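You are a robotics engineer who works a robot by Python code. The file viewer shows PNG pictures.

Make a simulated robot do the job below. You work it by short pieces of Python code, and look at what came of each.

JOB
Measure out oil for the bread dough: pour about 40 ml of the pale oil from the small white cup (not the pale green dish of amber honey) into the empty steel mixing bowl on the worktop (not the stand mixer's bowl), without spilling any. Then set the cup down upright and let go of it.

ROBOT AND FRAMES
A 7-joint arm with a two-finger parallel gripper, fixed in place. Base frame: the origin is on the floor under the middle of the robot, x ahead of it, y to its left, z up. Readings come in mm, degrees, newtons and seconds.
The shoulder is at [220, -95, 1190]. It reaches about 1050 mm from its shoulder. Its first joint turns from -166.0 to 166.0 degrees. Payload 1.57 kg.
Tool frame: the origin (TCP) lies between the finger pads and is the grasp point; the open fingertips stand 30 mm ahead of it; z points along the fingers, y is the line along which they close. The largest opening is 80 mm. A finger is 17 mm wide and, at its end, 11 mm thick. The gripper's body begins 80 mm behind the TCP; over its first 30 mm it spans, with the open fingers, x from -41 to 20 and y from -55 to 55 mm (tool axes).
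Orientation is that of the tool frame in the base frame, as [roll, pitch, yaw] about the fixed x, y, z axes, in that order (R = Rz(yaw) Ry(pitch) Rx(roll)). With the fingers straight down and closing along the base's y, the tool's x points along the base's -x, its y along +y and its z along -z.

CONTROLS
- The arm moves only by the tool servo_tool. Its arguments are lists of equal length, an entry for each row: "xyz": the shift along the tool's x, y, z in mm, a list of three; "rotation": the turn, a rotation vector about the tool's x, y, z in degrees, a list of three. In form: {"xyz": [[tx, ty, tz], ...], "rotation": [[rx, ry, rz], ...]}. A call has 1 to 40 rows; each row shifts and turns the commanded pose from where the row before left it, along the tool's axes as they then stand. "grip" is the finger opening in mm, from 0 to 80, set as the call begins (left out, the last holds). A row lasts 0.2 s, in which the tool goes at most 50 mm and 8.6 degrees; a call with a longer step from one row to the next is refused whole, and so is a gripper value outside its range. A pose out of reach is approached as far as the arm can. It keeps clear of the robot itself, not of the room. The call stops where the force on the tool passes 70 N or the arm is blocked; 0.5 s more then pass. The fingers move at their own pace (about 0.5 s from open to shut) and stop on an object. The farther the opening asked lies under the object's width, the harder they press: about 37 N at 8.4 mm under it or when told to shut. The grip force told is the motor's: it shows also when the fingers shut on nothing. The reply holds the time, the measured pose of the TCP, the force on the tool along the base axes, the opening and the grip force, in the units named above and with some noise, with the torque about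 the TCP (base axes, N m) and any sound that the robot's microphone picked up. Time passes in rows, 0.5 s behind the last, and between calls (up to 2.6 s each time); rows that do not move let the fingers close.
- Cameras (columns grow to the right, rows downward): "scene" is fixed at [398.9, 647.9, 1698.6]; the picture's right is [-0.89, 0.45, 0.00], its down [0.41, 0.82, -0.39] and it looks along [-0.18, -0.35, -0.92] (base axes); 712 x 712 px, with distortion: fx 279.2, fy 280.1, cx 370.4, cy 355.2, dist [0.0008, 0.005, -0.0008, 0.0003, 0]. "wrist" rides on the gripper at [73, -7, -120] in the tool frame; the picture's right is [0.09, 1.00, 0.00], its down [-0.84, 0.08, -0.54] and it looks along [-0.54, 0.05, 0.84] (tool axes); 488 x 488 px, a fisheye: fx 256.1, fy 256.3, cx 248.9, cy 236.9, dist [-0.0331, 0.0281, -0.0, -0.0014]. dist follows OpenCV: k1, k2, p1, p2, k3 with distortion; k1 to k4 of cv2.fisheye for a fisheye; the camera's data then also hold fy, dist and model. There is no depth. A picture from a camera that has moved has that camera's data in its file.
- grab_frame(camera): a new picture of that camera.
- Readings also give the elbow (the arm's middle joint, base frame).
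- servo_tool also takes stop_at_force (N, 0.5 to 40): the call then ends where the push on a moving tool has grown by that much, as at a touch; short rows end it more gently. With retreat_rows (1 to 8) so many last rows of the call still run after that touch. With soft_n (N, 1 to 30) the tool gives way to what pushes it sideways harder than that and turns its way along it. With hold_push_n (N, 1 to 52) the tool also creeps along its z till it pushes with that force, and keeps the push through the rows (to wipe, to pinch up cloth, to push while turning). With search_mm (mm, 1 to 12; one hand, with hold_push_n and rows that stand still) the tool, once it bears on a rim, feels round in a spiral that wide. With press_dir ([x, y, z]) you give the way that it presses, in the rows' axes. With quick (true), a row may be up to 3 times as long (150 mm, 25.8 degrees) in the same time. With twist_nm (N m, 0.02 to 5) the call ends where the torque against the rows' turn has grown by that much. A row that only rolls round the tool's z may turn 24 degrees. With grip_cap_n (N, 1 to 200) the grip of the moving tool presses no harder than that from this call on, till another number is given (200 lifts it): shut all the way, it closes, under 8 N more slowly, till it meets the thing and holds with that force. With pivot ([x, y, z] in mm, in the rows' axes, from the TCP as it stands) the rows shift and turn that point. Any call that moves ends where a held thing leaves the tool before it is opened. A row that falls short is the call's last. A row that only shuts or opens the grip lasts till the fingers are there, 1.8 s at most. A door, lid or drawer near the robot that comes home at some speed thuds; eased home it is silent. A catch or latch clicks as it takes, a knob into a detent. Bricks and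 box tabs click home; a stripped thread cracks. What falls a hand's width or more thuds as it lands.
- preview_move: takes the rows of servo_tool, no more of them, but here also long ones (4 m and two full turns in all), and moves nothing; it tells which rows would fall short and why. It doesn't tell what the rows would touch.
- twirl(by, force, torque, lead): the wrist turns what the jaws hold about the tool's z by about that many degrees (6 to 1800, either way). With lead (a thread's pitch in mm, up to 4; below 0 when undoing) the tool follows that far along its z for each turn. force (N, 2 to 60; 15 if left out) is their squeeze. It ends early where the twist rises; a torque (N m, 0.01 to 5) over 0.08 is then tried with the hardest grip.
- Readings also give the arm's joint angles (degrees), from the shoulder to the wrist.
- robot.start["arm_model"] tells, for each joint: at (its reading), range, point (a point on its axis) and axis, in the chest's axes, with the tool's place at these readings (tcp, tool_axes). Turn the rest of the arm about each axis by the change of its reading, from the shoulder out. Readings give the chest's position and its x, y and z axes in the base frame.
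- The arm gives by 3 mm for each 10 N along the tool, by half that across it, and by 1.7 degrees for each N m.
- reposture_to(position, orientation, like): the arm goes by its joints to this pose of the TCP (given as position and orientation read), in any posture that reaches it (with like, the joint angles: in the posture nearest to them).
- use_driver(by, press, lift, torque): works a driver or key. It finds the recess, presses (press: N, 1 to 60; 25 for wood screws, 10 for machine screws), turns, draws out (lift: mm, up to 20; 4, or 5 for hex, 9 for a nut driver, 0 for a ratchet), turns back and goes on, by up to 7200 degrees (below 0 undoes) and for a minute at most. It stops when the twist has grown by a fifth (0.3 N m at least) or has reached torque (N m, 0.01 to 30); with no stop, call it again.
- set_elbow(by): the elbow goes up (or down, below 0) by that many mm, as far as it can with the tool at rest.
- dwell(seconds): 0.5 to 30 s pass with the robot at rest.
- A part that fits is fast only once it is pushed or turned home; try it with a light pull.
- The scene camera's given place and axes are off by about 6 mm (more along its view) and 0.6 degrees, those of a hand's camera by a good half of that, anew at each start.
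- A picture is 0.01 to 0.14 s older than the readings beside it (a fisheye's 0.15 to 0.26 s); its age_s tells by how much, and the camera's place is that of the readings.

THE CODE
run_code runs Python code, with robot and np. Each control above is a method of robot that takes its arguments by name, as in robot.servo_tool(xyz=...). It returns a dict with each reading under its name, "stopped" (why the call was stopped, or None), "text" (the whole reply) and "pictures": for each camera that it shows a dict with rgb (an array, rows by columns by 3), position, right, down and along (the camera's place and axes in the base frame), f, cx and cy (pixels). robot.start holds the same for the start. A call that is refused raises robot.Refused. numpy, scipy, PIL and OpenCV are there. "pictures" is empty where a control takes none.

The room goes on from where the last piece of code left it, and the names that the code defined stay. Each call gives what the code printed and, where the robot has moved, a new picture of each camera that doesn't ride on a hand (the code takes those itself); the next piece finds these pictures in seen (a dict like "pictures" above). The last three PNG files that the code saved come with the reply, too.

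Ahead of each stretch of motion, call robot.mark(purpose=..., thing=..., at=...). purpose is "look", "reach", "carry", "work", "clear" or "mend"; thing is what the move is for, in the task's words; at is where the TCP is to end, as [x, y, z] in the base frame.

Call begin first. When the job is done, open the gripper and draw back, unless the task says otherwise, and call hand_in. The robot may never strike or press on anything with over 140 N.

Request:
begin()

```text
The code runs in /workdir/runs/start0.
time: 0.0
position: [158.6, 433.1, 1254.9]
orientation: [-180.0, -0.1, 180.0]
wrist_force: [-0.3, 0.8, 0.3]
wrist_torque: [0.03, 0.0, -0.01]
grip_width: 80.3
grip_force: 0.1
joint angles: [-96.7, 16.3, 0.0, 97.0, -22.3, 78.8, 74.4]
elbow: [202.2, 64.9, 1594.7]
chest position: [220.5, 0.4, 1189.9]
chest axes: [[1.0, 0.0, -0.0006], [0.0, 1.0, -0.0004], [0.0006, 0.0004, 1.0]]
at 0 s; pictures: scene
```

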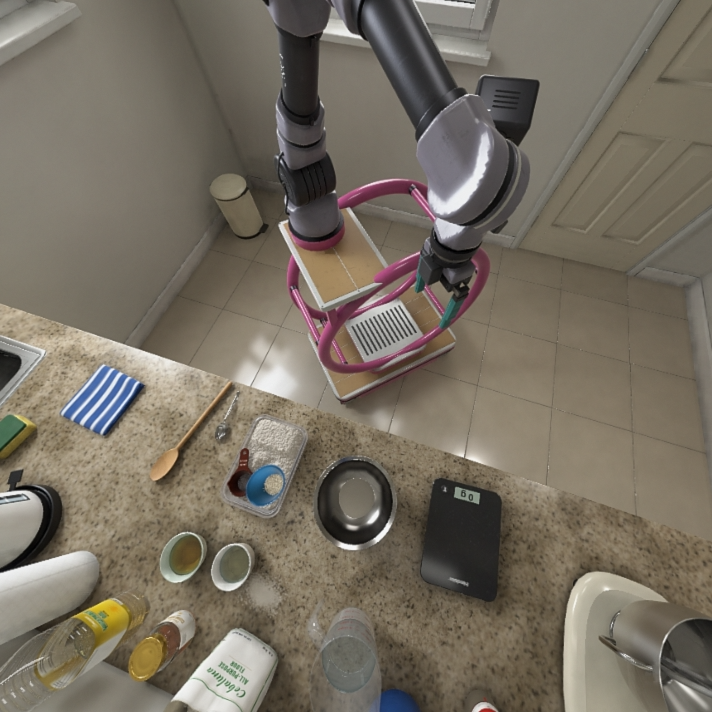

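```python
import cv2, json
from PIL import Image
s=robot.start
for k,v in s.items():
    if k!='pictures': print(k,v)
for k,v in s['pictures'].items():
    print(k,{a:b for a,b in v.items() if a!='rgb'})
r=robot.grab_frame(camera='wrist'); w0=r['pictures']['wrist']
print({a:b for a,b in w0.items() if a!='rgb'})
sc0=s['pictures']['scene']
def crop(p,box,z,name):
    im=Image.fromarray(p['rgb'] if isinstance(p,dict) else p).crop(box)
    im.resize((int(im.width*z),int(im.height*z)),Image.BICUBIC).save(name)
crop(w0,(0,0,488,488),2,'w0.png')
crop(sc0,(140,400,520,712),3,'s0.png')
crop(sc0,(150,515,290,615),8,'s1.png')
```

```text
stopped None
text time: 0.0
position: [158.6, 433.1, 1254.9]
orientation: [-180.0, -0.1, 180.0]
wrist_force: [-0.3, 0.8, 0.3]
wrist_torque: [0.03, 0.0, -0.01]
grip_width: 80.3
grip_force: 0.1
joint angles: [-96.7, 16.3, 0.0, 97.0, -22.3, 78.8, 74.4]
elbow: [202.2, 64.9, 1594.7]
chest position: [220.5, 0.4, 1189.9]
chest axes: [[1.0, 0.0, -0.0006], [0.0, 1.0, -0.0004], [0.0006, 0.0004, 1.0]]
time 0.0
position [158.6, 433.1, 1254.9]
orientation [-180.0, -0.1, 180.0]
wrist_force [-0.3, 0.8, 0.3]
wrist_torque [0.03, 0.0, -0.01]
grip_width 80.3
grip_force 0.1
joint angles [-96.7, 16.3, 0.0, 97.0, -22.3, 78.8, 74.4]
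elbow [202.2, 64.9, 1594.7]
chest position [220.5, 0.4, 1189.9]
chest axes [[1.0, 0.0, -0.0006], [0.0, 1.0, -0.0004], [0.0006, 0.0004, 1.0]]
arm_model {'at': [-96.75, 16.33, -0.02, 97.0, -22.32, 78.79, 74.4], 'range': [[-164.0, 164.0], [-84.0, 118.0], [-147.0, 147.0], [2.0, 147.0], [-164.0, 164.0], [-164.0, 164.0], [-172.0, 172.0]], 'point': [[-0.6, -95.4, -149.4], [-0.7, -95.5, 0.6], [-5.1, -59.2, 125.7], [-19.8, 64.3, 406.3], [-35.0, 192.7, 394.7], [-63.1, 431.8, 291.0], [-63.1, 431.8, 221.0]], 'axis': [[0.0006, 0.0004, -1.0], [-0.9931, -0.1175, -0.0006], [-0.0336, 0.2788, 0.9598], [-0.9931, -0.1172, -0.0007], [-0.1074, 0.9121, -0.3957], [-0.8338, 0.2331, -0.5005], [0.0005, 0.0004, -1.0]], 'slides': [False, False, False, False, False, False, False], 'tcp': [-63.0, 431.9, 66.0], 'tool_axes': [[-1.0, 0.0001, -0.0005], [0.0001, 1.0, 0.0004], [0.0005, 0.0004, -1.0]]}
scene {'position': array([ 398.9,  647.9, 1698.6]), 'right': array([-0.8942,  0.4476,  0.    ]), 'down': array([ 0.4113,  0.8217, -0.3945]), 'along': array([-0.1766, -0.3527, -0.9189]), 'f': 279.2, 'cx': 370.4, 'cy': 355.2, 'fy': 280.1, 'dist': array([ 0.0008,  0.005 , -0.0008,  0.0003,  0.    ]), 'model': 'radial', 'age_s': 0.089}
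wrist {'position': array([  85.6,  425.7, 1375.7]), 'right': array([-0.0904,  0.9959, -0.0026]), 'down': array([0.8367, 0.0774, 0.5422]), 'along': array([ 0.5401,  0.0468, -0.8403]), 'f': 256.1, 'cx': 248.9, 'cy': 236.9, 'fy': 256.3, 'dist': array([-0.0331,  0.0281, -0.    , -0.0014]), 'model': 'fisheye', 'age_s': 0.219}
{'position': array([  85.6,  425.7, 1375.7]), 'right': array([-0.0904,  0.9959, -0.0026]), 'down': array([0.8367, 0.0774, 0.5422]), 'along': array([ 0.5401,  0.0468, -0.8403]), 'f': 256.1, 'cx': 248.9, 'cy': 236.9, 'fy': 256.3, 'dist': array([-0.0331,  0.0281, -0.    , -0.0014]), 'model': 'fisheye', 'age_s': 0.219}
at 0 s; pictures: w0.png, s0.png, s1.png
```

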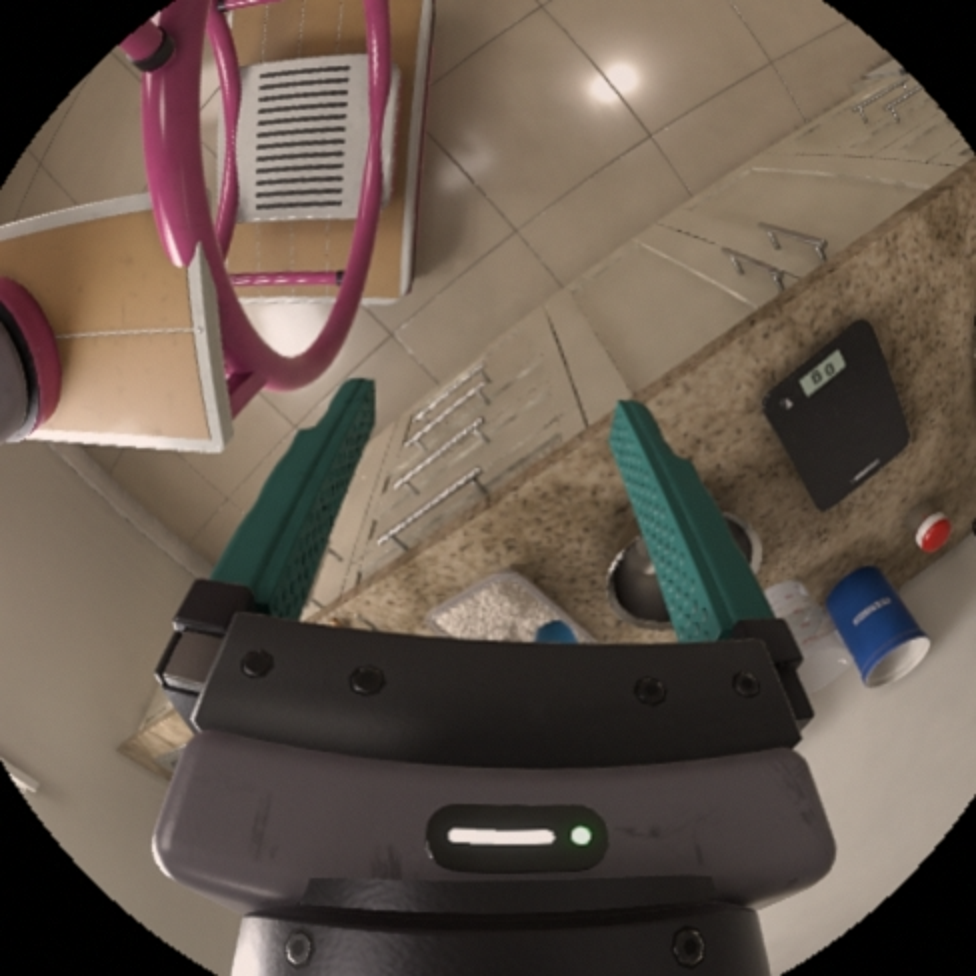

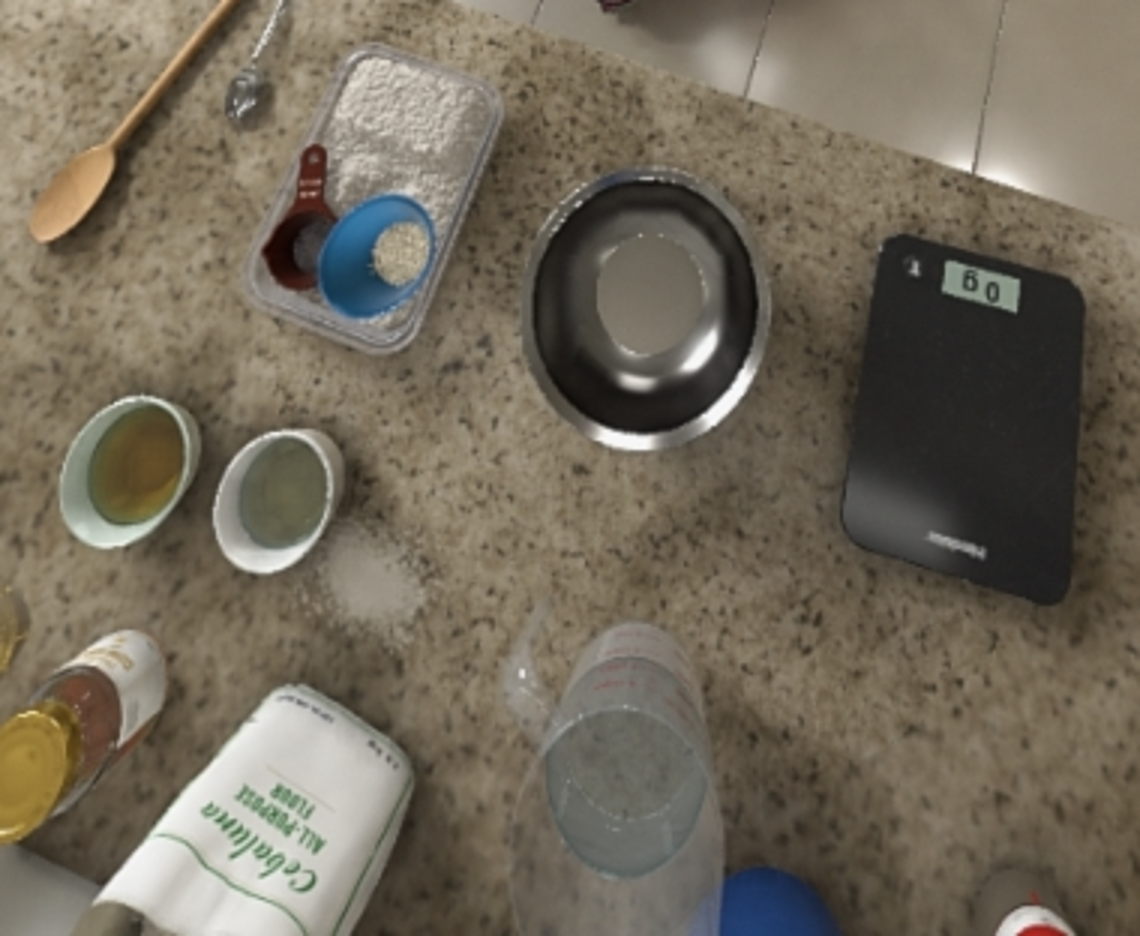

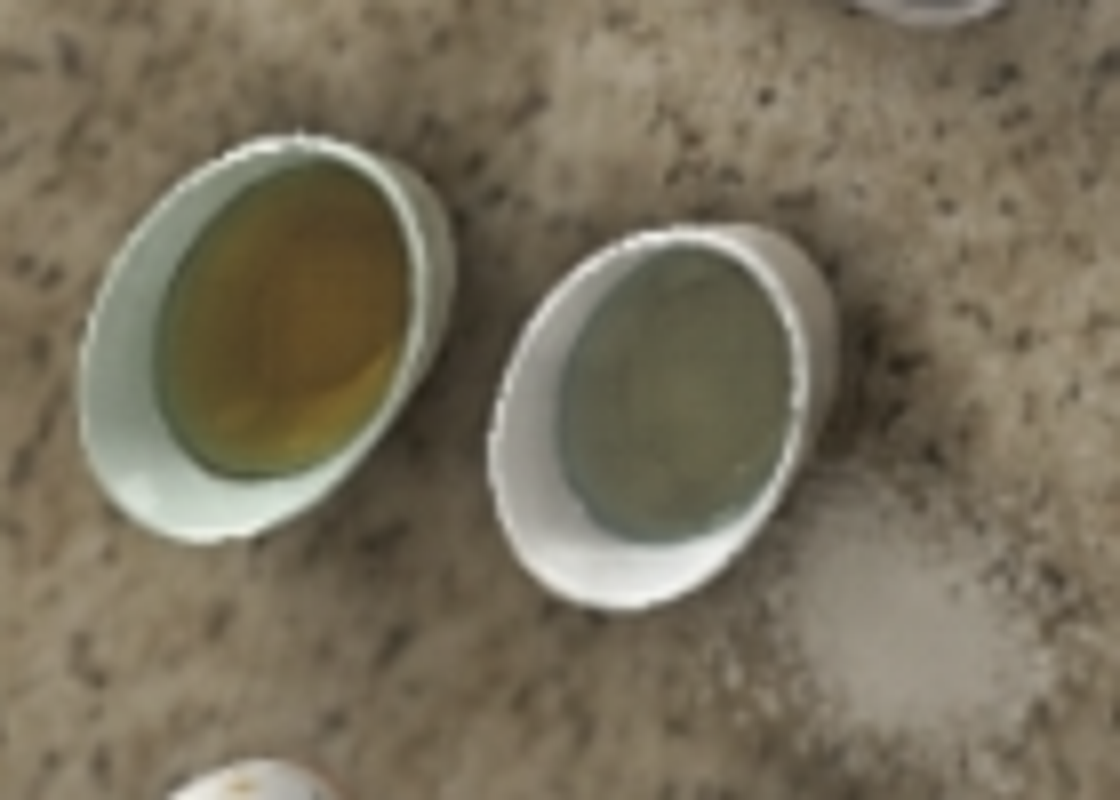

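```python
from scipy.spatial.transform import Rotation as Rot, Slerp
from scipy.optimize import least_squares, brentq
np.set_printoptions(precision=2,suppress=True,linewidth=150)
def Kof(p): return np.array([[p['f'],0,p['cx']],[0,p['fy'],p['cy']],[0,0,1.]])
def Rc(p):
    M=np.array([p['right'],p['down'],p['along']],float); U,_,V=np.linalg.svd(M); return U@V
def rays(p,uv):
    uv=np.array(uv,float).reshape(-1,1,2)
    if p['model']=='fisheye':
        x=(uv[:,0,0]-p['cx'])/p['f']; y=(uv[:,0,1]-p['cy'])/p['fy']; td=np.hypot(x,y)+1e-12; t=td.copy(); k=p['dist']
        for i in range(30): t=td/(1+k[0]*t**2+k[1]*t**4+k[2]*t**6+k[3]*t**8)
        d=np.c_[np.sin(t)*x/td,np.sin(t)*y/td,np.cos(t)]
    else:
        n=cv2.undistortPoints(uv,Kof(p),np.array(p['dist']))[:,0]; d=np.c_[n,np.ones(len(n))]
    d=d@Rc(p); return d/np.linalg.norm(d,axis=1)[:,None]
def proj(p,X):
    X=(np.array(X,float).reshape(-1,3)-p['position'])@Rc(p).T
    if p['model']=='fisheye':
        r=np.hypot(X[:,0],X[:,1])+1e-12; t=np.arctan2(r,X[:,2]); k=p['dist']; td=t*(1+k[0]*t**2+k[1]*t**4+k[2]*t**6+k[3]*t**8)
        return np.c_[p['cx']+p['f']*td*X[:,0]/r,p['cy']+p['fy']*td*X[:,1]/r]
    return cv2.projectPoints(X,np.zeros(3),np.zeros(3),Kof(p),np.array(p['dist']))[0][:,0]
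def onz(p,uv,z):
    d=rays(p,uv); return p['position']+d*((z-p['position'][2])/d[:,2])[:,None]
def tri(obs):
    A=np.zeros((3,3));b=np.zeros(3);L=[]
    for p,uv in obs:
        d=rays(p,uv)[0]; M=np.eye(3)-np.outer(d,d); A+=M;b+=M@p['position'];L.append((M,p['position']))
    X=np.linalg.solve(A,b); return X,[round(float(np.linalg.norm(M@(X-o))),1) for M,o in L]
def avg(cam,n=8):
    ps=[robot.grab_frame(camera=cam) for i in range(n)]
    p=dict(ps[-1]['pictures'][cam]); 
    p['f32']=np.mean([q['pictures'][cam]['rgb'].astype(np.float32) for q in ps],0)
    p['rgb']=p['f32'].round().astype(np.uint8)
    for k in ['position','right','down','along']: p[k]=np.mean([q['pictures'][cam][k] for q in ps],0)
    p['reads']=[{k:v for k,v in q.items() if k!='pictures'} for q in ps]
    return p
sc0=avg('scene',8)
print(sc0['reads'][0]['text']); print(sc0['reads'][-1]['text'])
for n,a,b in [('disp',(140+981/3,400+287/3),(822/2,374/2)),('btn',(140+912/3,400+267/3),(786/2,403/2)),('logo',(140+956/3,400+544/3),(866/2,470/2))]:
    print(n,tri([(sc0,np.array(a)-.5),(w0,np.array(b)-.5)]))
crop(sc0,(195,530,275,605),14,'s1.png')
```

```text
taken
taken
disp (array([210.3 , 790.94, 926.11]), [5.3, 5.3])
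btn (array([251.93, 753.69, 926.48]), [3.9, 3.9])
logo (array([323.58, 925.89, 921.89]), [5.2, 5.2])
at 0 s; pictures: s1.png
```

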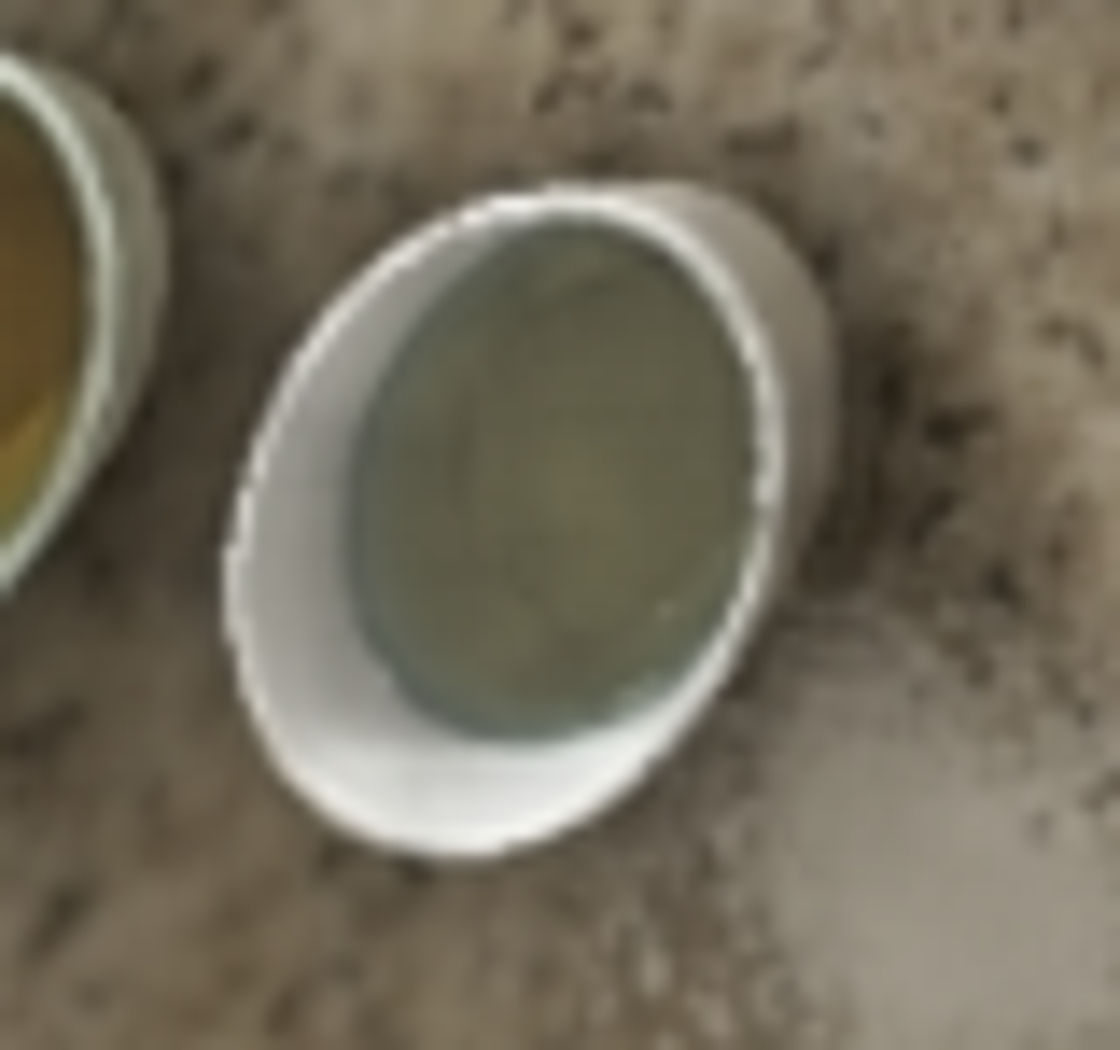

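```python
def ortho(p,z,x0,x1,y0,y1,s,name,grid=50):
    xs=np.arange(x0,x1,1/s); ys=np.arange(y1,y0,-1/s)
    X,Y=np.meshgrid(xs,ys); uv=proj(p,np.c_[X.ravel(),Y.ravel(),np.full(X.size,z)]).astype(np.float32)
    im=cv2.remap(p['rgb'],uv[:,0].reshape(X.shape),uv[:,1].reshape(X.shape),cv2.INTER_CUBIC)
    raw=im.copy()
    if grid:
        ov=im.copy()
        for x in range(int(np.ceil(x0/grid))*grid,int(x1),grid):
            cv2.line(ov,(int((x-x0)*s),0),(int((x-x0)*s),im.shape[0]),(0,255,255),1)
        for y in range(int(np.ceil(y0/grid))*grid,int(y1),grid):
            cv2.line(ov,(0,int((y1-y)*s)),(im.shape[1],int((y1-y)*s)),(0,255,255),1)
        im=cv2.addWeighted(im,.7,ov,.3,0)
        for x in range(int(np.ceil(x0/grid))*grid,int(x1),grid): cv2.putText(im,str(x),(int((x-x0)*s)+2,12),0,.4,(255,255,0),1)
        for y in range(int(np.ceil(y0/grid))*grid,int(y1),grid): cv2.putText(im,str(y),(2,int((y1-y)*s)-2),0,.4,(255,255,0),1)
    if name: Image.fromarray(im).save(name)
    return raw
ortho(sc0,905,100,1300,100,1200,0.9,'o.png',100)
def fitc(P):
    A=np.c_[2*P[:,0],2*P[:,1],np.ones(len(P))]; b=(P[:,:2]**2).sum(1); s=np.linalg.lstsq(A,b,rcond=None)[0]
    r=np.sqrt(s[2]+s[0]**2+s[1]**2); return s[:2],r,np.std(np.linalg.norm(P[:,:2]-s[:2],axis=1)-r)
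def unc(pts,box,z): return np.array(pts,float)/z+np.array(box[:2])-.5
rim=unc([(560,200),(660,222),(740,325),(770,460),(745,620),(660,740),(560,820),(460,845),(330,805),(255,700),(232,570),(265,440),(345,315),(450,232)],(195,530),14)
brim=unc([(650,168),(730,200),(772,300),(745,390),(640,451),(560,410),(522,310),(560,210)],(140,400),3)
for z in [940,950,960,970,980]:
    print(z,fitc(onz(sc0,rim,z)),fitc(onz(sc0,brim,z)))
print(onz(sc0,[(0,303),(230,379),(460,455),(712,538)],905))
crop(sc0,(250,0,560,420),2.5,'s2.png')
```

```text
940 (array([760.52, 674.09]), np.float64(41.68445985920078), np.float64(0.49384260558932314)) (array([455.74, 679.32]), np.float64(100.51439832480175), np.float64(0.7308107010594942))
950 (array([755.75, 673.74]), np.float64(41.134967902191285), np.float64(0.48733268460871376)) (array([454.99, 678.91]), np.float64(99.18939966509791), np.float64(0.7211770245361592))
960 (array([750.98, 673.4 ]), np.float64(40.58547594516087), np.float64(0.48082276362809523)) (array([454.24, 678.49]), np.float64(97.86440100540061), np.float64(0.7115433480128234))
970 (array([746.22, 673.05]), np.float64(40.03598398815229), np.float64(0.4743128426474693)) (array([453.49, 678.08]), np.float64(96.53940234569957), np.float64(0.7019096714895023))
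980 (array([741.45, 672.71]), np.float64(39.48649203114287), np.float64(0.4678029216668624)) (array([452.74, 677.66]), np.float64(95.2144036860032), np.float64(0.6922759949661877))
[[1257.58 -370.45  905.  ]
 [ 655.62  224.77  905.  ]
 [ 161.56  710.65  905.  ]
 [-268.78 1130.31  905.  ]]
at 0 s; pictures: o.png, s2.png
```

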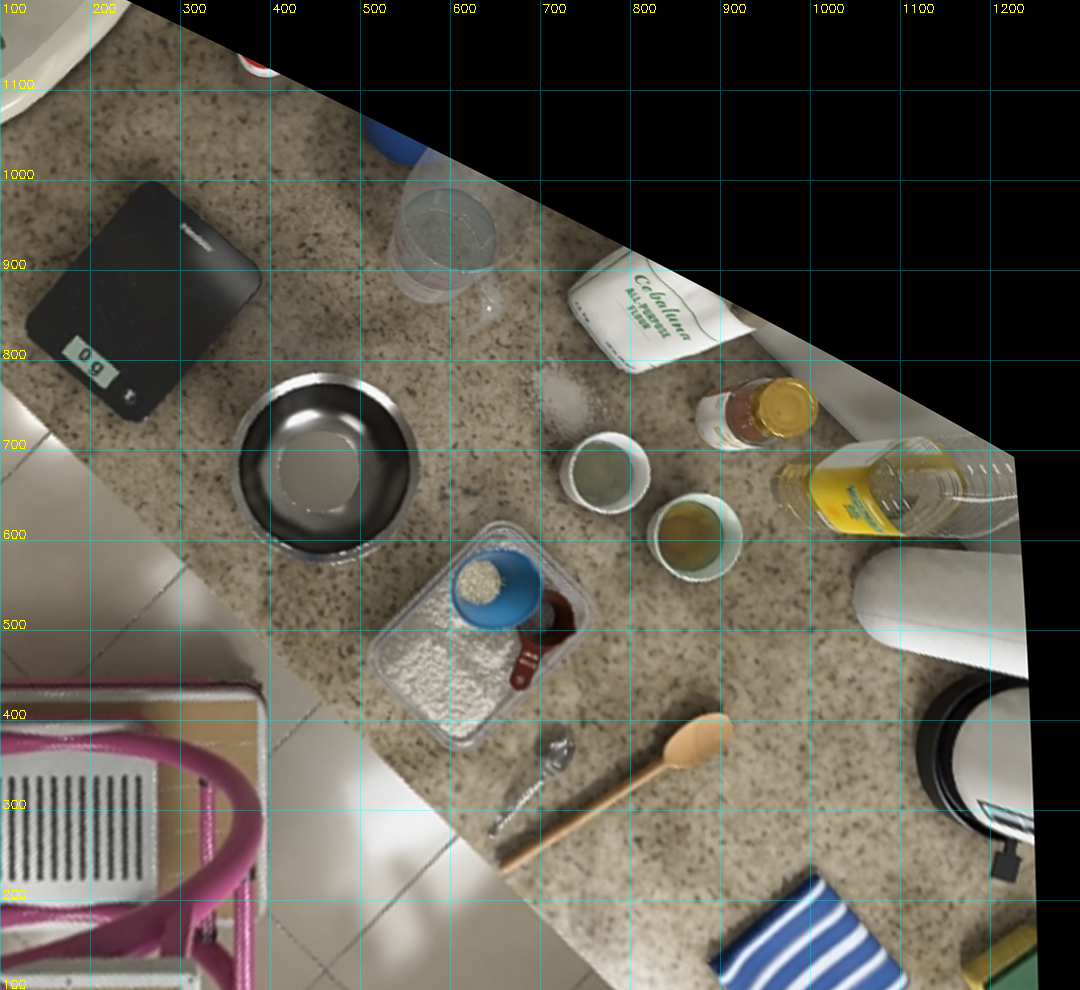

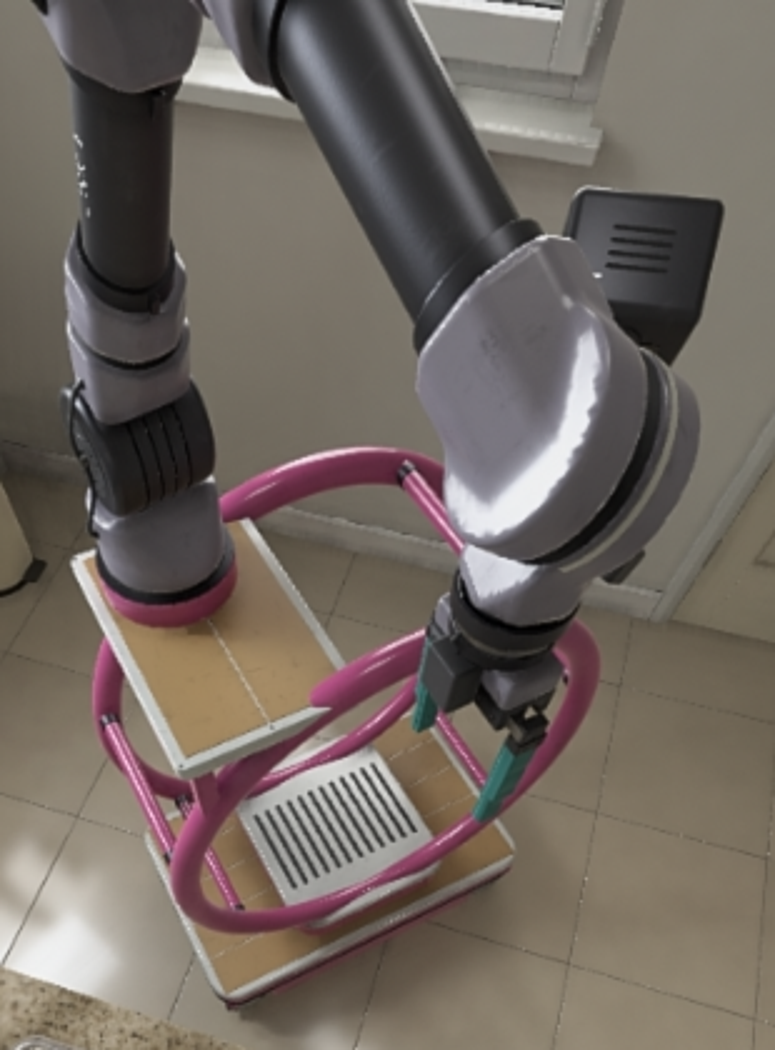

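```python
base=unc([(680,185),(750,215),(805,285),(835,380),(828,490),(803,565)],(195,530),14)
oil=unc([(490,245),(410,330),(360,430),(347,530),(375,650),(440,720),(520,742),(600,728)],(195,530),14)
for z in [900,905,915,925,935,945]: print(z,fitc(onz(sc0,base,z)),fitc(onz(sc0,oil,z)))
am=robot.start['arm_model']; CH=np.array(robot.start['chest position']); CA=np.array(robot.start['chest axes'])
def fk(q,pts=False):
    R=np.eye(3);t=np.zeros(3);P=[]
    for i in range(7):
        a=np.array(am['axis'][i]);a/=np.linalg.norm(a);p=np.array(am['point'][i])
        P.append(CH+CA.T@(R@p+t))
        Ri=Rot.from_rotvec(a*np.radians(q[i]-am['at'][i])).as_matrix()
        t=t+R@(p-Ri@p);R=R@Ri
    x=CH+CA.T@(R@np.array(am['tcp'])+t); Rt=CA.T@R@np.array(am['tool_axes']).T
    return (x,Rt,np.array(P)) if pts else (x,Rt)
lo,hi=np.array(am['range']).T
def ik(x,R,q0):
    q0=np.clip(np.array(q0,float),lo+.1,hi-.1)
    def f(q):
        a,b=fk(q); return np.r_[a-x,300*Rot.from_matrix(b@R.T).as_rotvec(),0.01*(q-q0)]
    s=least_squares(f,q0,bounds=(lo,hi)); return s.x,np.linalg.norm(s.fun[:6])
def side(head,pitch):
    h,p=np.radians([head,pitch]); z=np.array([np.cos(h)*np.cos(p),np.sin(h)*np.cos(p),-np.sin(p)])
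    x=np.array([np.cos(h)*np.sin(p),np.sin(h)*np.sin(p),np.cos(p)]); return np.c_[x,np.cross(z,x),z]
def Rof(r): return Rot.from_euler('xyz',r['orientation'],degrees=True).as_matrix()
q0=np.array(robot.start['joint angles']); x0=np.array(robot.start['position']); R0=Rof(robot.start)
def track(q,xa,Ra,xb,Rb,n=15):
    sl=Slerp([0,1],Rot.from_matrix([Ra,Rb])); Q=[]
    for t in np.linspace(0,1,n+1)[1:]:
        q,e=ik(xa+(xb-xa)*t,sl(t).as_matrix(),q); Q.append(np.r_[q,e])
    return np.array(Q)
for head in [0,20,40,55,80]:
    for pit in [15,30]:
        Q=track(q0,x0,R0,np.array([750,673,930.]),side(head,pit)); print(head,pit,Q[-1],fk(Q[-1,:7],True)[2][[3,5]].round().tolist())
crop(w0,(190,220,488,380),4,'w1.png')
```

```text
900 (array([764.3 , 675.18]), np.float64(39.84250116551148), np.float64(0.12908798768815255)) (array([767.96, 673.97]), np.float64(36.98909783273827), np.float64(0.14103171058903438))
905 (array([762.01, 675.01]), np.float64(39.59304899193799), np.float64(0.12827977339007743)) (array([765.65, 673.8 ]), np.float64(36.75751069381005), np.float64(0.14014871715934904))
915 (array([757.44, 674.66]), np.float64(39.09414464477057), np.float64(0.12666334479389166)) (array([761.03, 673.48]), np.float64(36.294336415916995), np.float64(0.13838273029996204))
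925 (array([752.86, 674.32]), np.float64(38.59524029758683), np.float64(0.12504691619776154)) (array([756.41, 673.15]), np.float64(35.83116213800197), np.float64(0.13661674344061445))
935 (array([748.29, 673.98]), np.float64(38.096335950392216), np.float64(0.12343048760165366)) (array([751.79, 672.82]), np.float64(35.3679878600962), np.float64(0.13485075658123674))
945 (array([743.71, 673.64]), np.float64(37.59743160323199), np.float64(0.12181405900544193)) (array([747.16, 672.5 ]), np.float64(34.904813582201726), np.float64(0.13308476972189176))
0 15 [-68.8   98.58 -13.38  11.32 130.57 -70.85 124.36  24.58] [[382.0, 297.0, 1087.0], [526.0, 645.0, 995.0]]
0 30 [-66.89  94.87  -7.81  11.33 142.5  -68.75 111.6   22.47] [[393.0, 298.0, 1114.0], [548.0, 647.0, 1045.0]]
20 15 [-63.17  84.63   4.66  43.05  83.44 -55.16 142.27   0.  ] [[414.0, 296.0, 1191.0], [546.0, 599.0, 988.0]]
20 30 [-66.62  81.63  -8.82  41.08 117.54 -39.41 114.27   0.  ] [[398.0, 302.0, 1214.0], [567.0, 606.0, 1043.0]]
40 15 [-40.23  85.88  44.29  59.1   33.   -54.64 138.94   0.  ] [[534.0, 208.0, 1193.0], [584.0, 533.0, 988.0]]
40 30 [-52.19  75.79  15.97  56.24  64.6  -30.   127.55   0.  ] [[475.0, 252.0, 1259.0], [601.0, 548.0, 1043.0]]
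55 15 [-26.36  99.    73.7   62.35   8.86 -39.16 111.14   0.  ] [[585.0, 130.0, 1111.0], [625.0, 495.0, 988.0]]
55 30 [-36.58  80.85  42.93  59.29  43.26 -25.5  110.13   0.  ] [[552.0, 186.0, 1230.0], [638.0, 513.0, 1043.0]]
80 15 [-34.12  84.35  33.84  53.76 101.2   28.55  14.84   0.  ] [[568.0, 168.0, 1200.0], [712.0, 459.0, 988.0]]
80 30 [-39.1   79.2   25.14  51.22  69.91  17.58  61.34   0.  ] [[546.0, 192.0, 1236.0], [716.0, 481.0, 1042.0]]
at 0 s; pictures: w1.png
```

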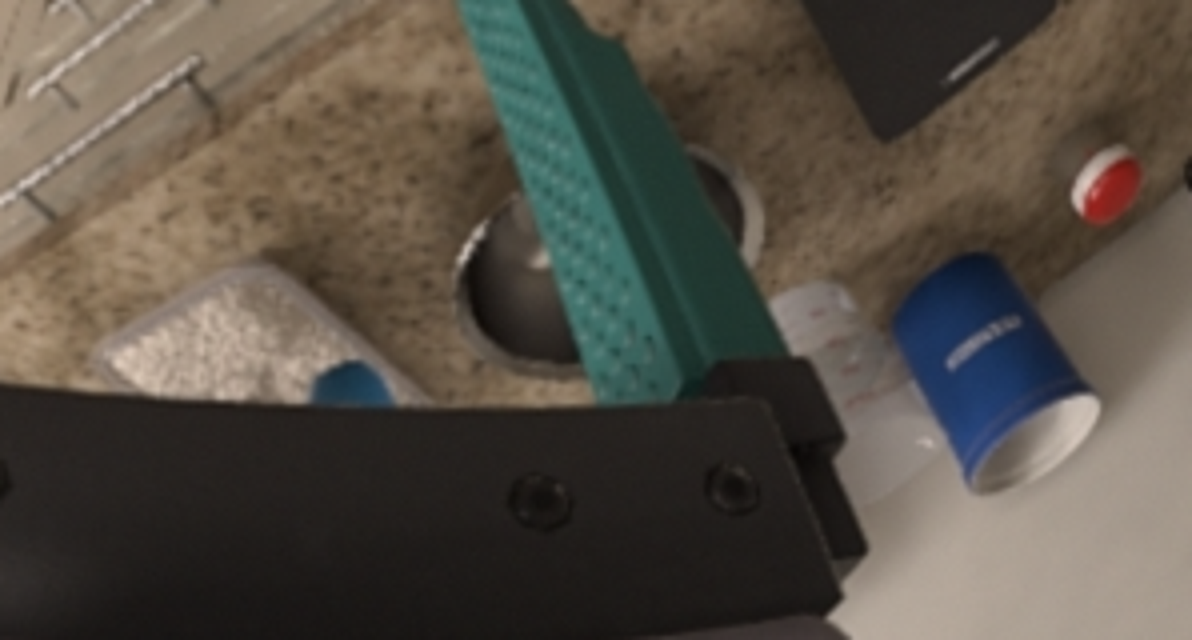

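```python
cmd=[x0.copy(),R0.copy()]
def rows_from(poses,start=None):
    x,R=start or cmd; T=[];W=[]
    for xb,Rb in poses:
        T.append((R.T@(xb-x)).tolist()); W.append(np.degrees(Rot.from_matrix(R.T@Rb).as_rotvec()).tolist()); x,R=xb,Rb
    return T,W
def ease(n,a=0.3):
    t=(np.arange(n)+.5)/n; v=np.minimum(1,np.minimum(t,1-t)/a); return np.cumsum(v)/v.sum()
def line(xb,Rb,n,start=None,a=0.3):
    xa,Ra=start or cmd; xb=np.array(xb,float); sl=Slerp([0,1],Rot.from_matrix([Ra,Rb]))
    return [(xa+(xb-xa)*t,sl(min(t,1)).as_matrix()) for t in ease(n,a)]
def prev(poses):
    T,W=rows_from(poses); print('max step',np.linalg.norm(T,axis=1).max().round(1),np.linalg.norm(W,axis=1).max().round(1))
    print(robot.preview_move(xyz=T,rotation=W)['text'])
def go(poses,**k):
    global last
    T,W=rows_from(poses); last=robot.servo_tool(xyz=T,rotation=W,**k)
    if last['stopped']: cmd[:]=[np.array(last['position']),Rof(last)]
    else: cmd[:]=[poses[-1][0].copy(),poses[-1][1].copy()]
    print(last['text']); print('err',np.array(last['position'])-poses[-1][0],np.degrees(Rot.from_matrix(Rof(last)@poses[-1][1].T).as_rotvec()))
    return last
P=line([520,510,1085],side(35,33),22); prev(P)
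q=q0
for x,R in P[1::2]:
    q,e=ik(x,R,q); print(q,round(e,1),x,R[:,2],fk(q,True)[2][5])
```

```text
max step 26.4 9.7
every row is in reach
[-96.15  15.97  -0.58  98.18 -20.76  75.98  76.56] 0.0 [ 165.7   434.61 1251.56] [-0.01  0.02 -1.  ] [ 167.69  429.12 1476.49]
[-94.99  14.71  -2.29 101.72 -16.68  67.93  83.44] 0.0 [ 187.    439.14 1241.55] [-0.02  0.1  -0.99] [ 192.27  416.9  1465.38]
[-93.47  13.24  -5.18 107.24 -10.43  54.55  94.71] 0.0 [ 222.5   446.7  1224.86] [-0.02  0.22 -0.97] [ 228.11  396.38 1444.09]
[-92.53  12.69  -9.29 113.58  -2.98  37.05 109.63] 0.0 [ 269.01  456.59 1203.  ] [ 0.02  0.38 -0.93] [ 265.49  371.87 1411.4 ]
[-93.79  14.06 -14.95 118.59   4.45  19.82 124.92] 0.0 [ 315.87  466.56 1180.97] [ 0.1   0.5  -0.86] [ 293.17  353.46 1374.14]
[-96.86  17.69 -21.85 121.75  15.39   3.9  137.67] 0.0 [ 362.73  476.54 1158.93] [ 0.22  0.59 -0.78] [ 313.01  344.56 1334.25]
[-96.94  22.95 -24.55 122.57  28.02  -9.86 149.4 ] 0.0 [ 409.59  486.51 1136.9 ] [ 0.36  0.62 -0.7 ] [ 328.06  347.31 1293.76]
[-96.65  29.42 -26.33 120.72  40.56 -19.98 161.19] 0.0 [ 456.1   496.4  1115.04] [ 0.51  0.6  -0.62] [ 341.81  362.37 1255.03]
[-97.03  35.06 -28.48 117.44  51.13 -24.43 168.73] 0.0 [ 491.6   503.96 1098.35] [ 0.61  0.54 -0.57] [ 353.79  381.81 1227.63]
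[-97.5   38.71 -30.26 114.7   58.32 -25.58 172.  ] 0.0 [ 512.9   508.49 1088.34] [ 0.67  0.5  -0.55] [ 362.31  396.46 1212.42]
[-96.92  39.69 -29.93 113.66  61.62 -26.3  172.  ] 0.0 [ 520.  510. 1085.] [ 0.69  0.48 -0.54] [ 365.45  401.79 1207.59]
at 0 s; pictures: scene
```

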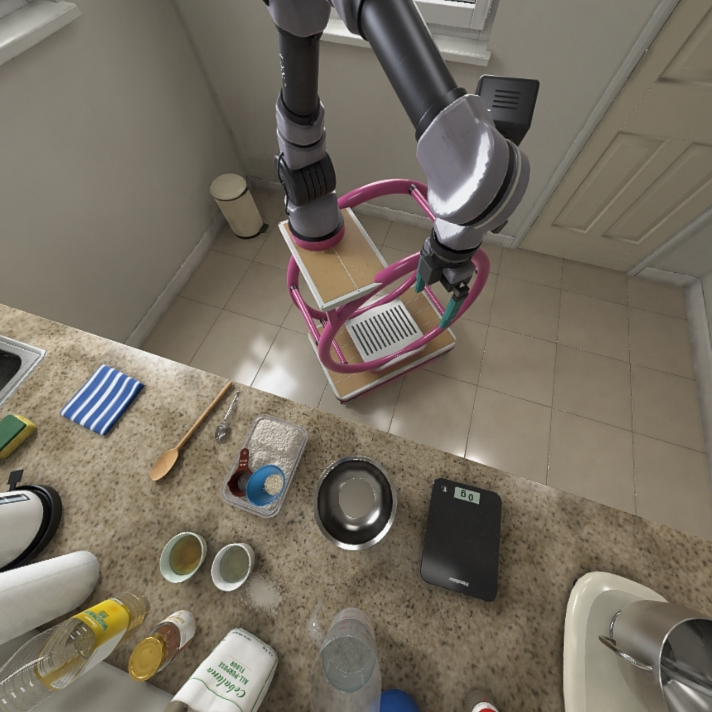

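```python
P=line([520,510,1085],side(35,33),27)
Rg=side(35,30)
Rp=Rot.from_rotvec(-np.radians(65)*np.array([np.cos(np.radians(55)),np.sin(np.radians(55)),0])).as_matrix()@side(55,30)
prev(P+[(np.array([750,673,935.]),Rg),(np.array([750,673,1040.]),Rg),(np.array([500,650,1040.]),side(55,30)),(np.array([500,650,1030.]),Rp)])
robot.mark(purpose='reach',thing='small white cup of oil',at=[750,673,935])
go(P,grip=80)
robot.dwell(seconds=0.5) if False else None
w1=avg('wrist',8); print(w1['position'],w1['age_s'])
crop(w1,(0,0,488,488),2,'w.png')
u=proj(w1,[750,673,935])[0].round().astype(int); print(u)
b1=(u[0]-50,u[1]-45,u[0]+50,u[1]+45); crop(w1,b1,11,'wz.png')
```

```text
max step 319.3 65.0
every row is in reach
time: 6.5
position: [517.8, 511.0, 1086.7]
orientation: [179.8, -57.1, 35.2]
wrist_force: [0.5, 0.5, -0.4]
wrist_torque: [0.0, 0.01, -0.03]
grip_width: 80.3
grip_force: 0.0
joint angles: [-90.6, 37.3, -21.3, 113.9, 66.2, -31.3, 166.5]
elbow: [232.6, 198.8, 1513.9]
joints allow a turn about the tool's z of: [10.0, -360.0]
chest position: [220.6, 0.6, 1189.9]
chest axes: [[1.0, 0.0, -0.0007], [0.0, 1.0, -0.0006], [0.0007, 0.0006, 1.0]]
err [-2.2  1.   1.7] [-0.03 -0.14  0.03]
[ 467.3  479.4 1214.4] 0.231
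[249 119]
at 6 s; pictures: scene, w.png, wz.png
```

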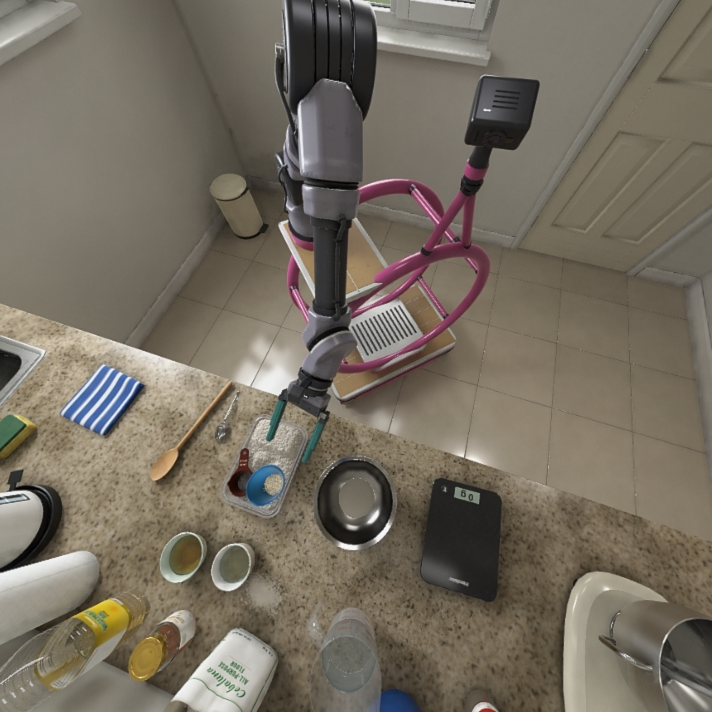

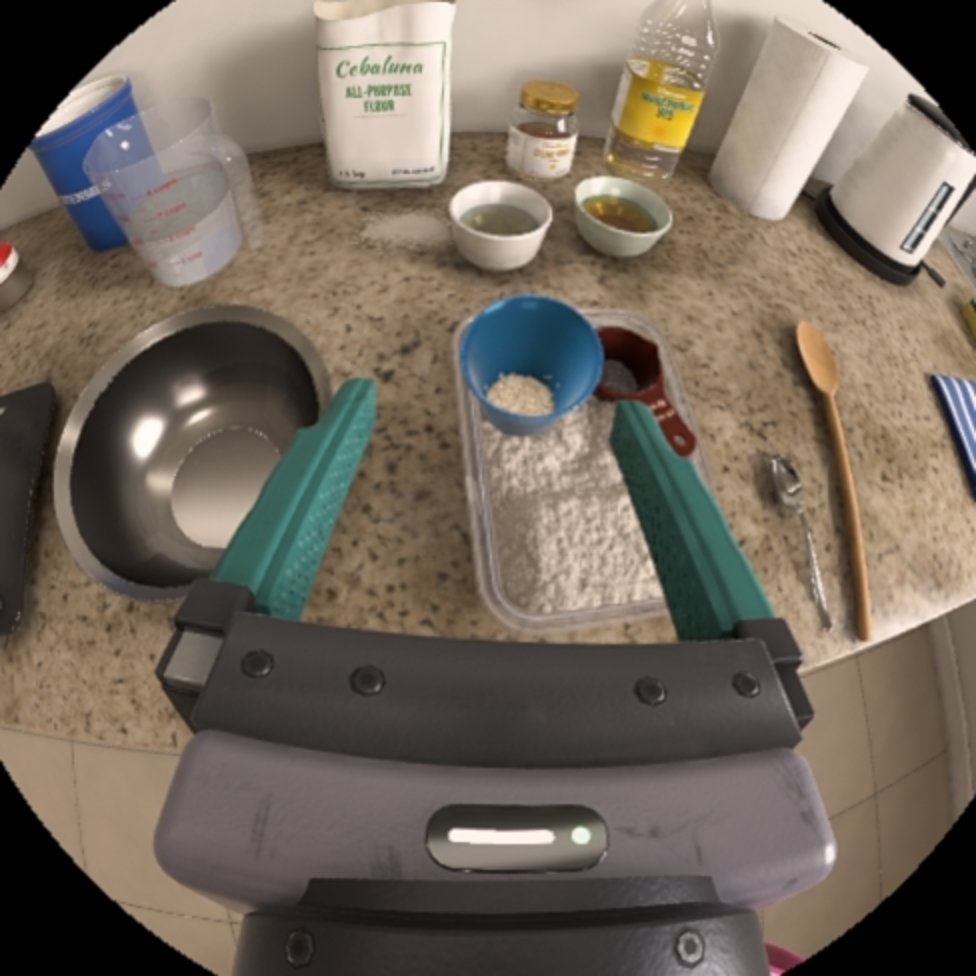

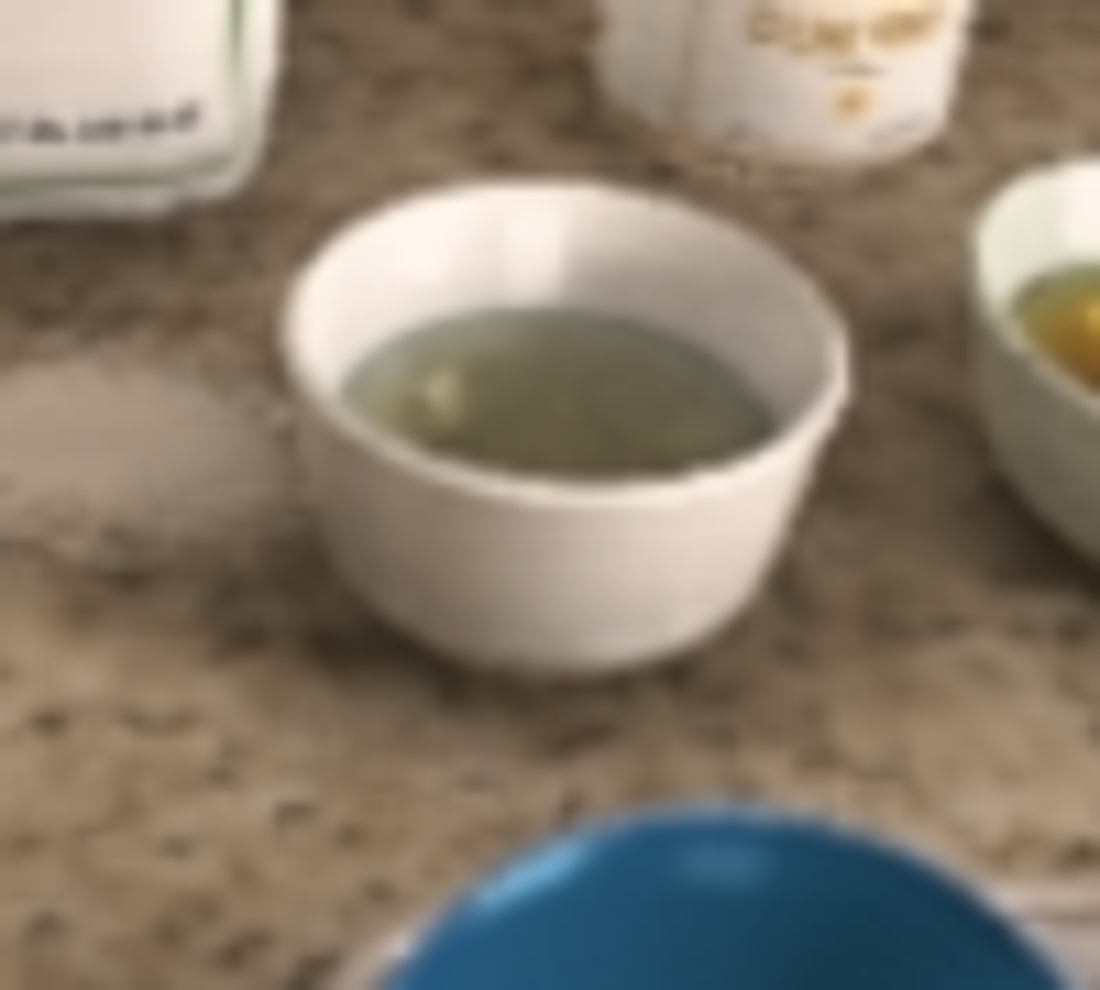

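```python
sc1=avg('scene',8)
w1['tcp']=np.array(last['position']); w1['R']=Rof(last)
w0['tcp']=x0; w0['R']=R0
def fit3(obs,z0):
    c,r,_=fitc(onz(obs[0][0],obs[0][1],z0))
    def f(v): return np.concatenate([np.linalg.norm(onz(p,uv,v[2])[:,:2]-v[:2],axis=1)-v[3] for p,uv in obs])
    s=least_squares(f,[c[0],c[1],z0,r]); return s.x,s.fun.std().round(2)
rim1=unc([(292,330),(330,255),(420,205),(530,188),(660,208),(780,275),(840,370),(790,440),(700,480),(590,494),(460,478),(350,425)],b1,11)
print('cup',fit3([(sc0,rim),(w1,rim1)],955))
oil1=unc([(345,385),(400,335),(470,312),(540,306),(620,318),(700,355),(772,415)],b1,11)
print('oil',fit3([(sc0,oil),(w1,oil1)],935))
bl0=unc([(395,195),(430,215),(433,260),(400,305),(355,318),(322,295),(322,250),(355,208)],(140,400),3)
bl1=unc([(530,296),(580,312),(603,360),(585,400),(535,421),(485,400),(461,355),(480,314)],(0,0),2)
print('blue',fit3([(sc0,bl0),(w1,bl1)],1000))
br1=unc([(230,304),(300,330),(329,390),(150,326),(85,385),(56,480),(75,555),(140,598)],(0,0),2)
print('bowl',fit3([(sc0,brim),(w1,br1)],1000))
h0=unc([(300,140),(400,210),(420,310),(360,450),(210,538),(105,480),(85,370),(170,205)],(150,515),8)
h1=unc([(575,195),(600,178),(645,188),(670,215),(650,234),(610,228)],(0,0),2)
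print('honey',fit3([(sc0,h0),(w1,h1)],950))
print('spoon tip',tri([(sc0,unc([(40,240)],(140,400),3)),(w1,unc([(803,322)],(0,0),2))]))
print('red handle',tri([(sc0,unc([(314,157)],(140,400),3)),(w1,unc([(679,440)],(0,0),2))]))
a=ortho(sc1,905,350,1000,300,900,1.5,'o1.png'); b=ortho(w1,905,350,1000,300,900,1.5,'o2.png')
crop(sc1,(240,290,400,480),5,'s2.png')
```

```text
cup (array([746.32, 672.87, 970.59,  39.44]), np.float64(0.84))
oil (array([745.56, 672.06, 951.58,  33.74]), np.float64(0.6))
blue (array([623.05, 557.22, 997.58,  41.91]), np.float64(2.49))
bowl (array([457.69, 678.1 , 993.79,  92.91]), np.float64(4.36))
honey (array([838.71, 607.78, 966.15,  43.36]), np.float64(0.75))
spoon tip (array([889.21, 415.71, 931.55]), [3.7, 3.7])
red handle (array([652.7 , 462.83, 971.06]), [2.3, 2.3])
at 6 s; pictures: o1.png, o2.png, s2.png
```

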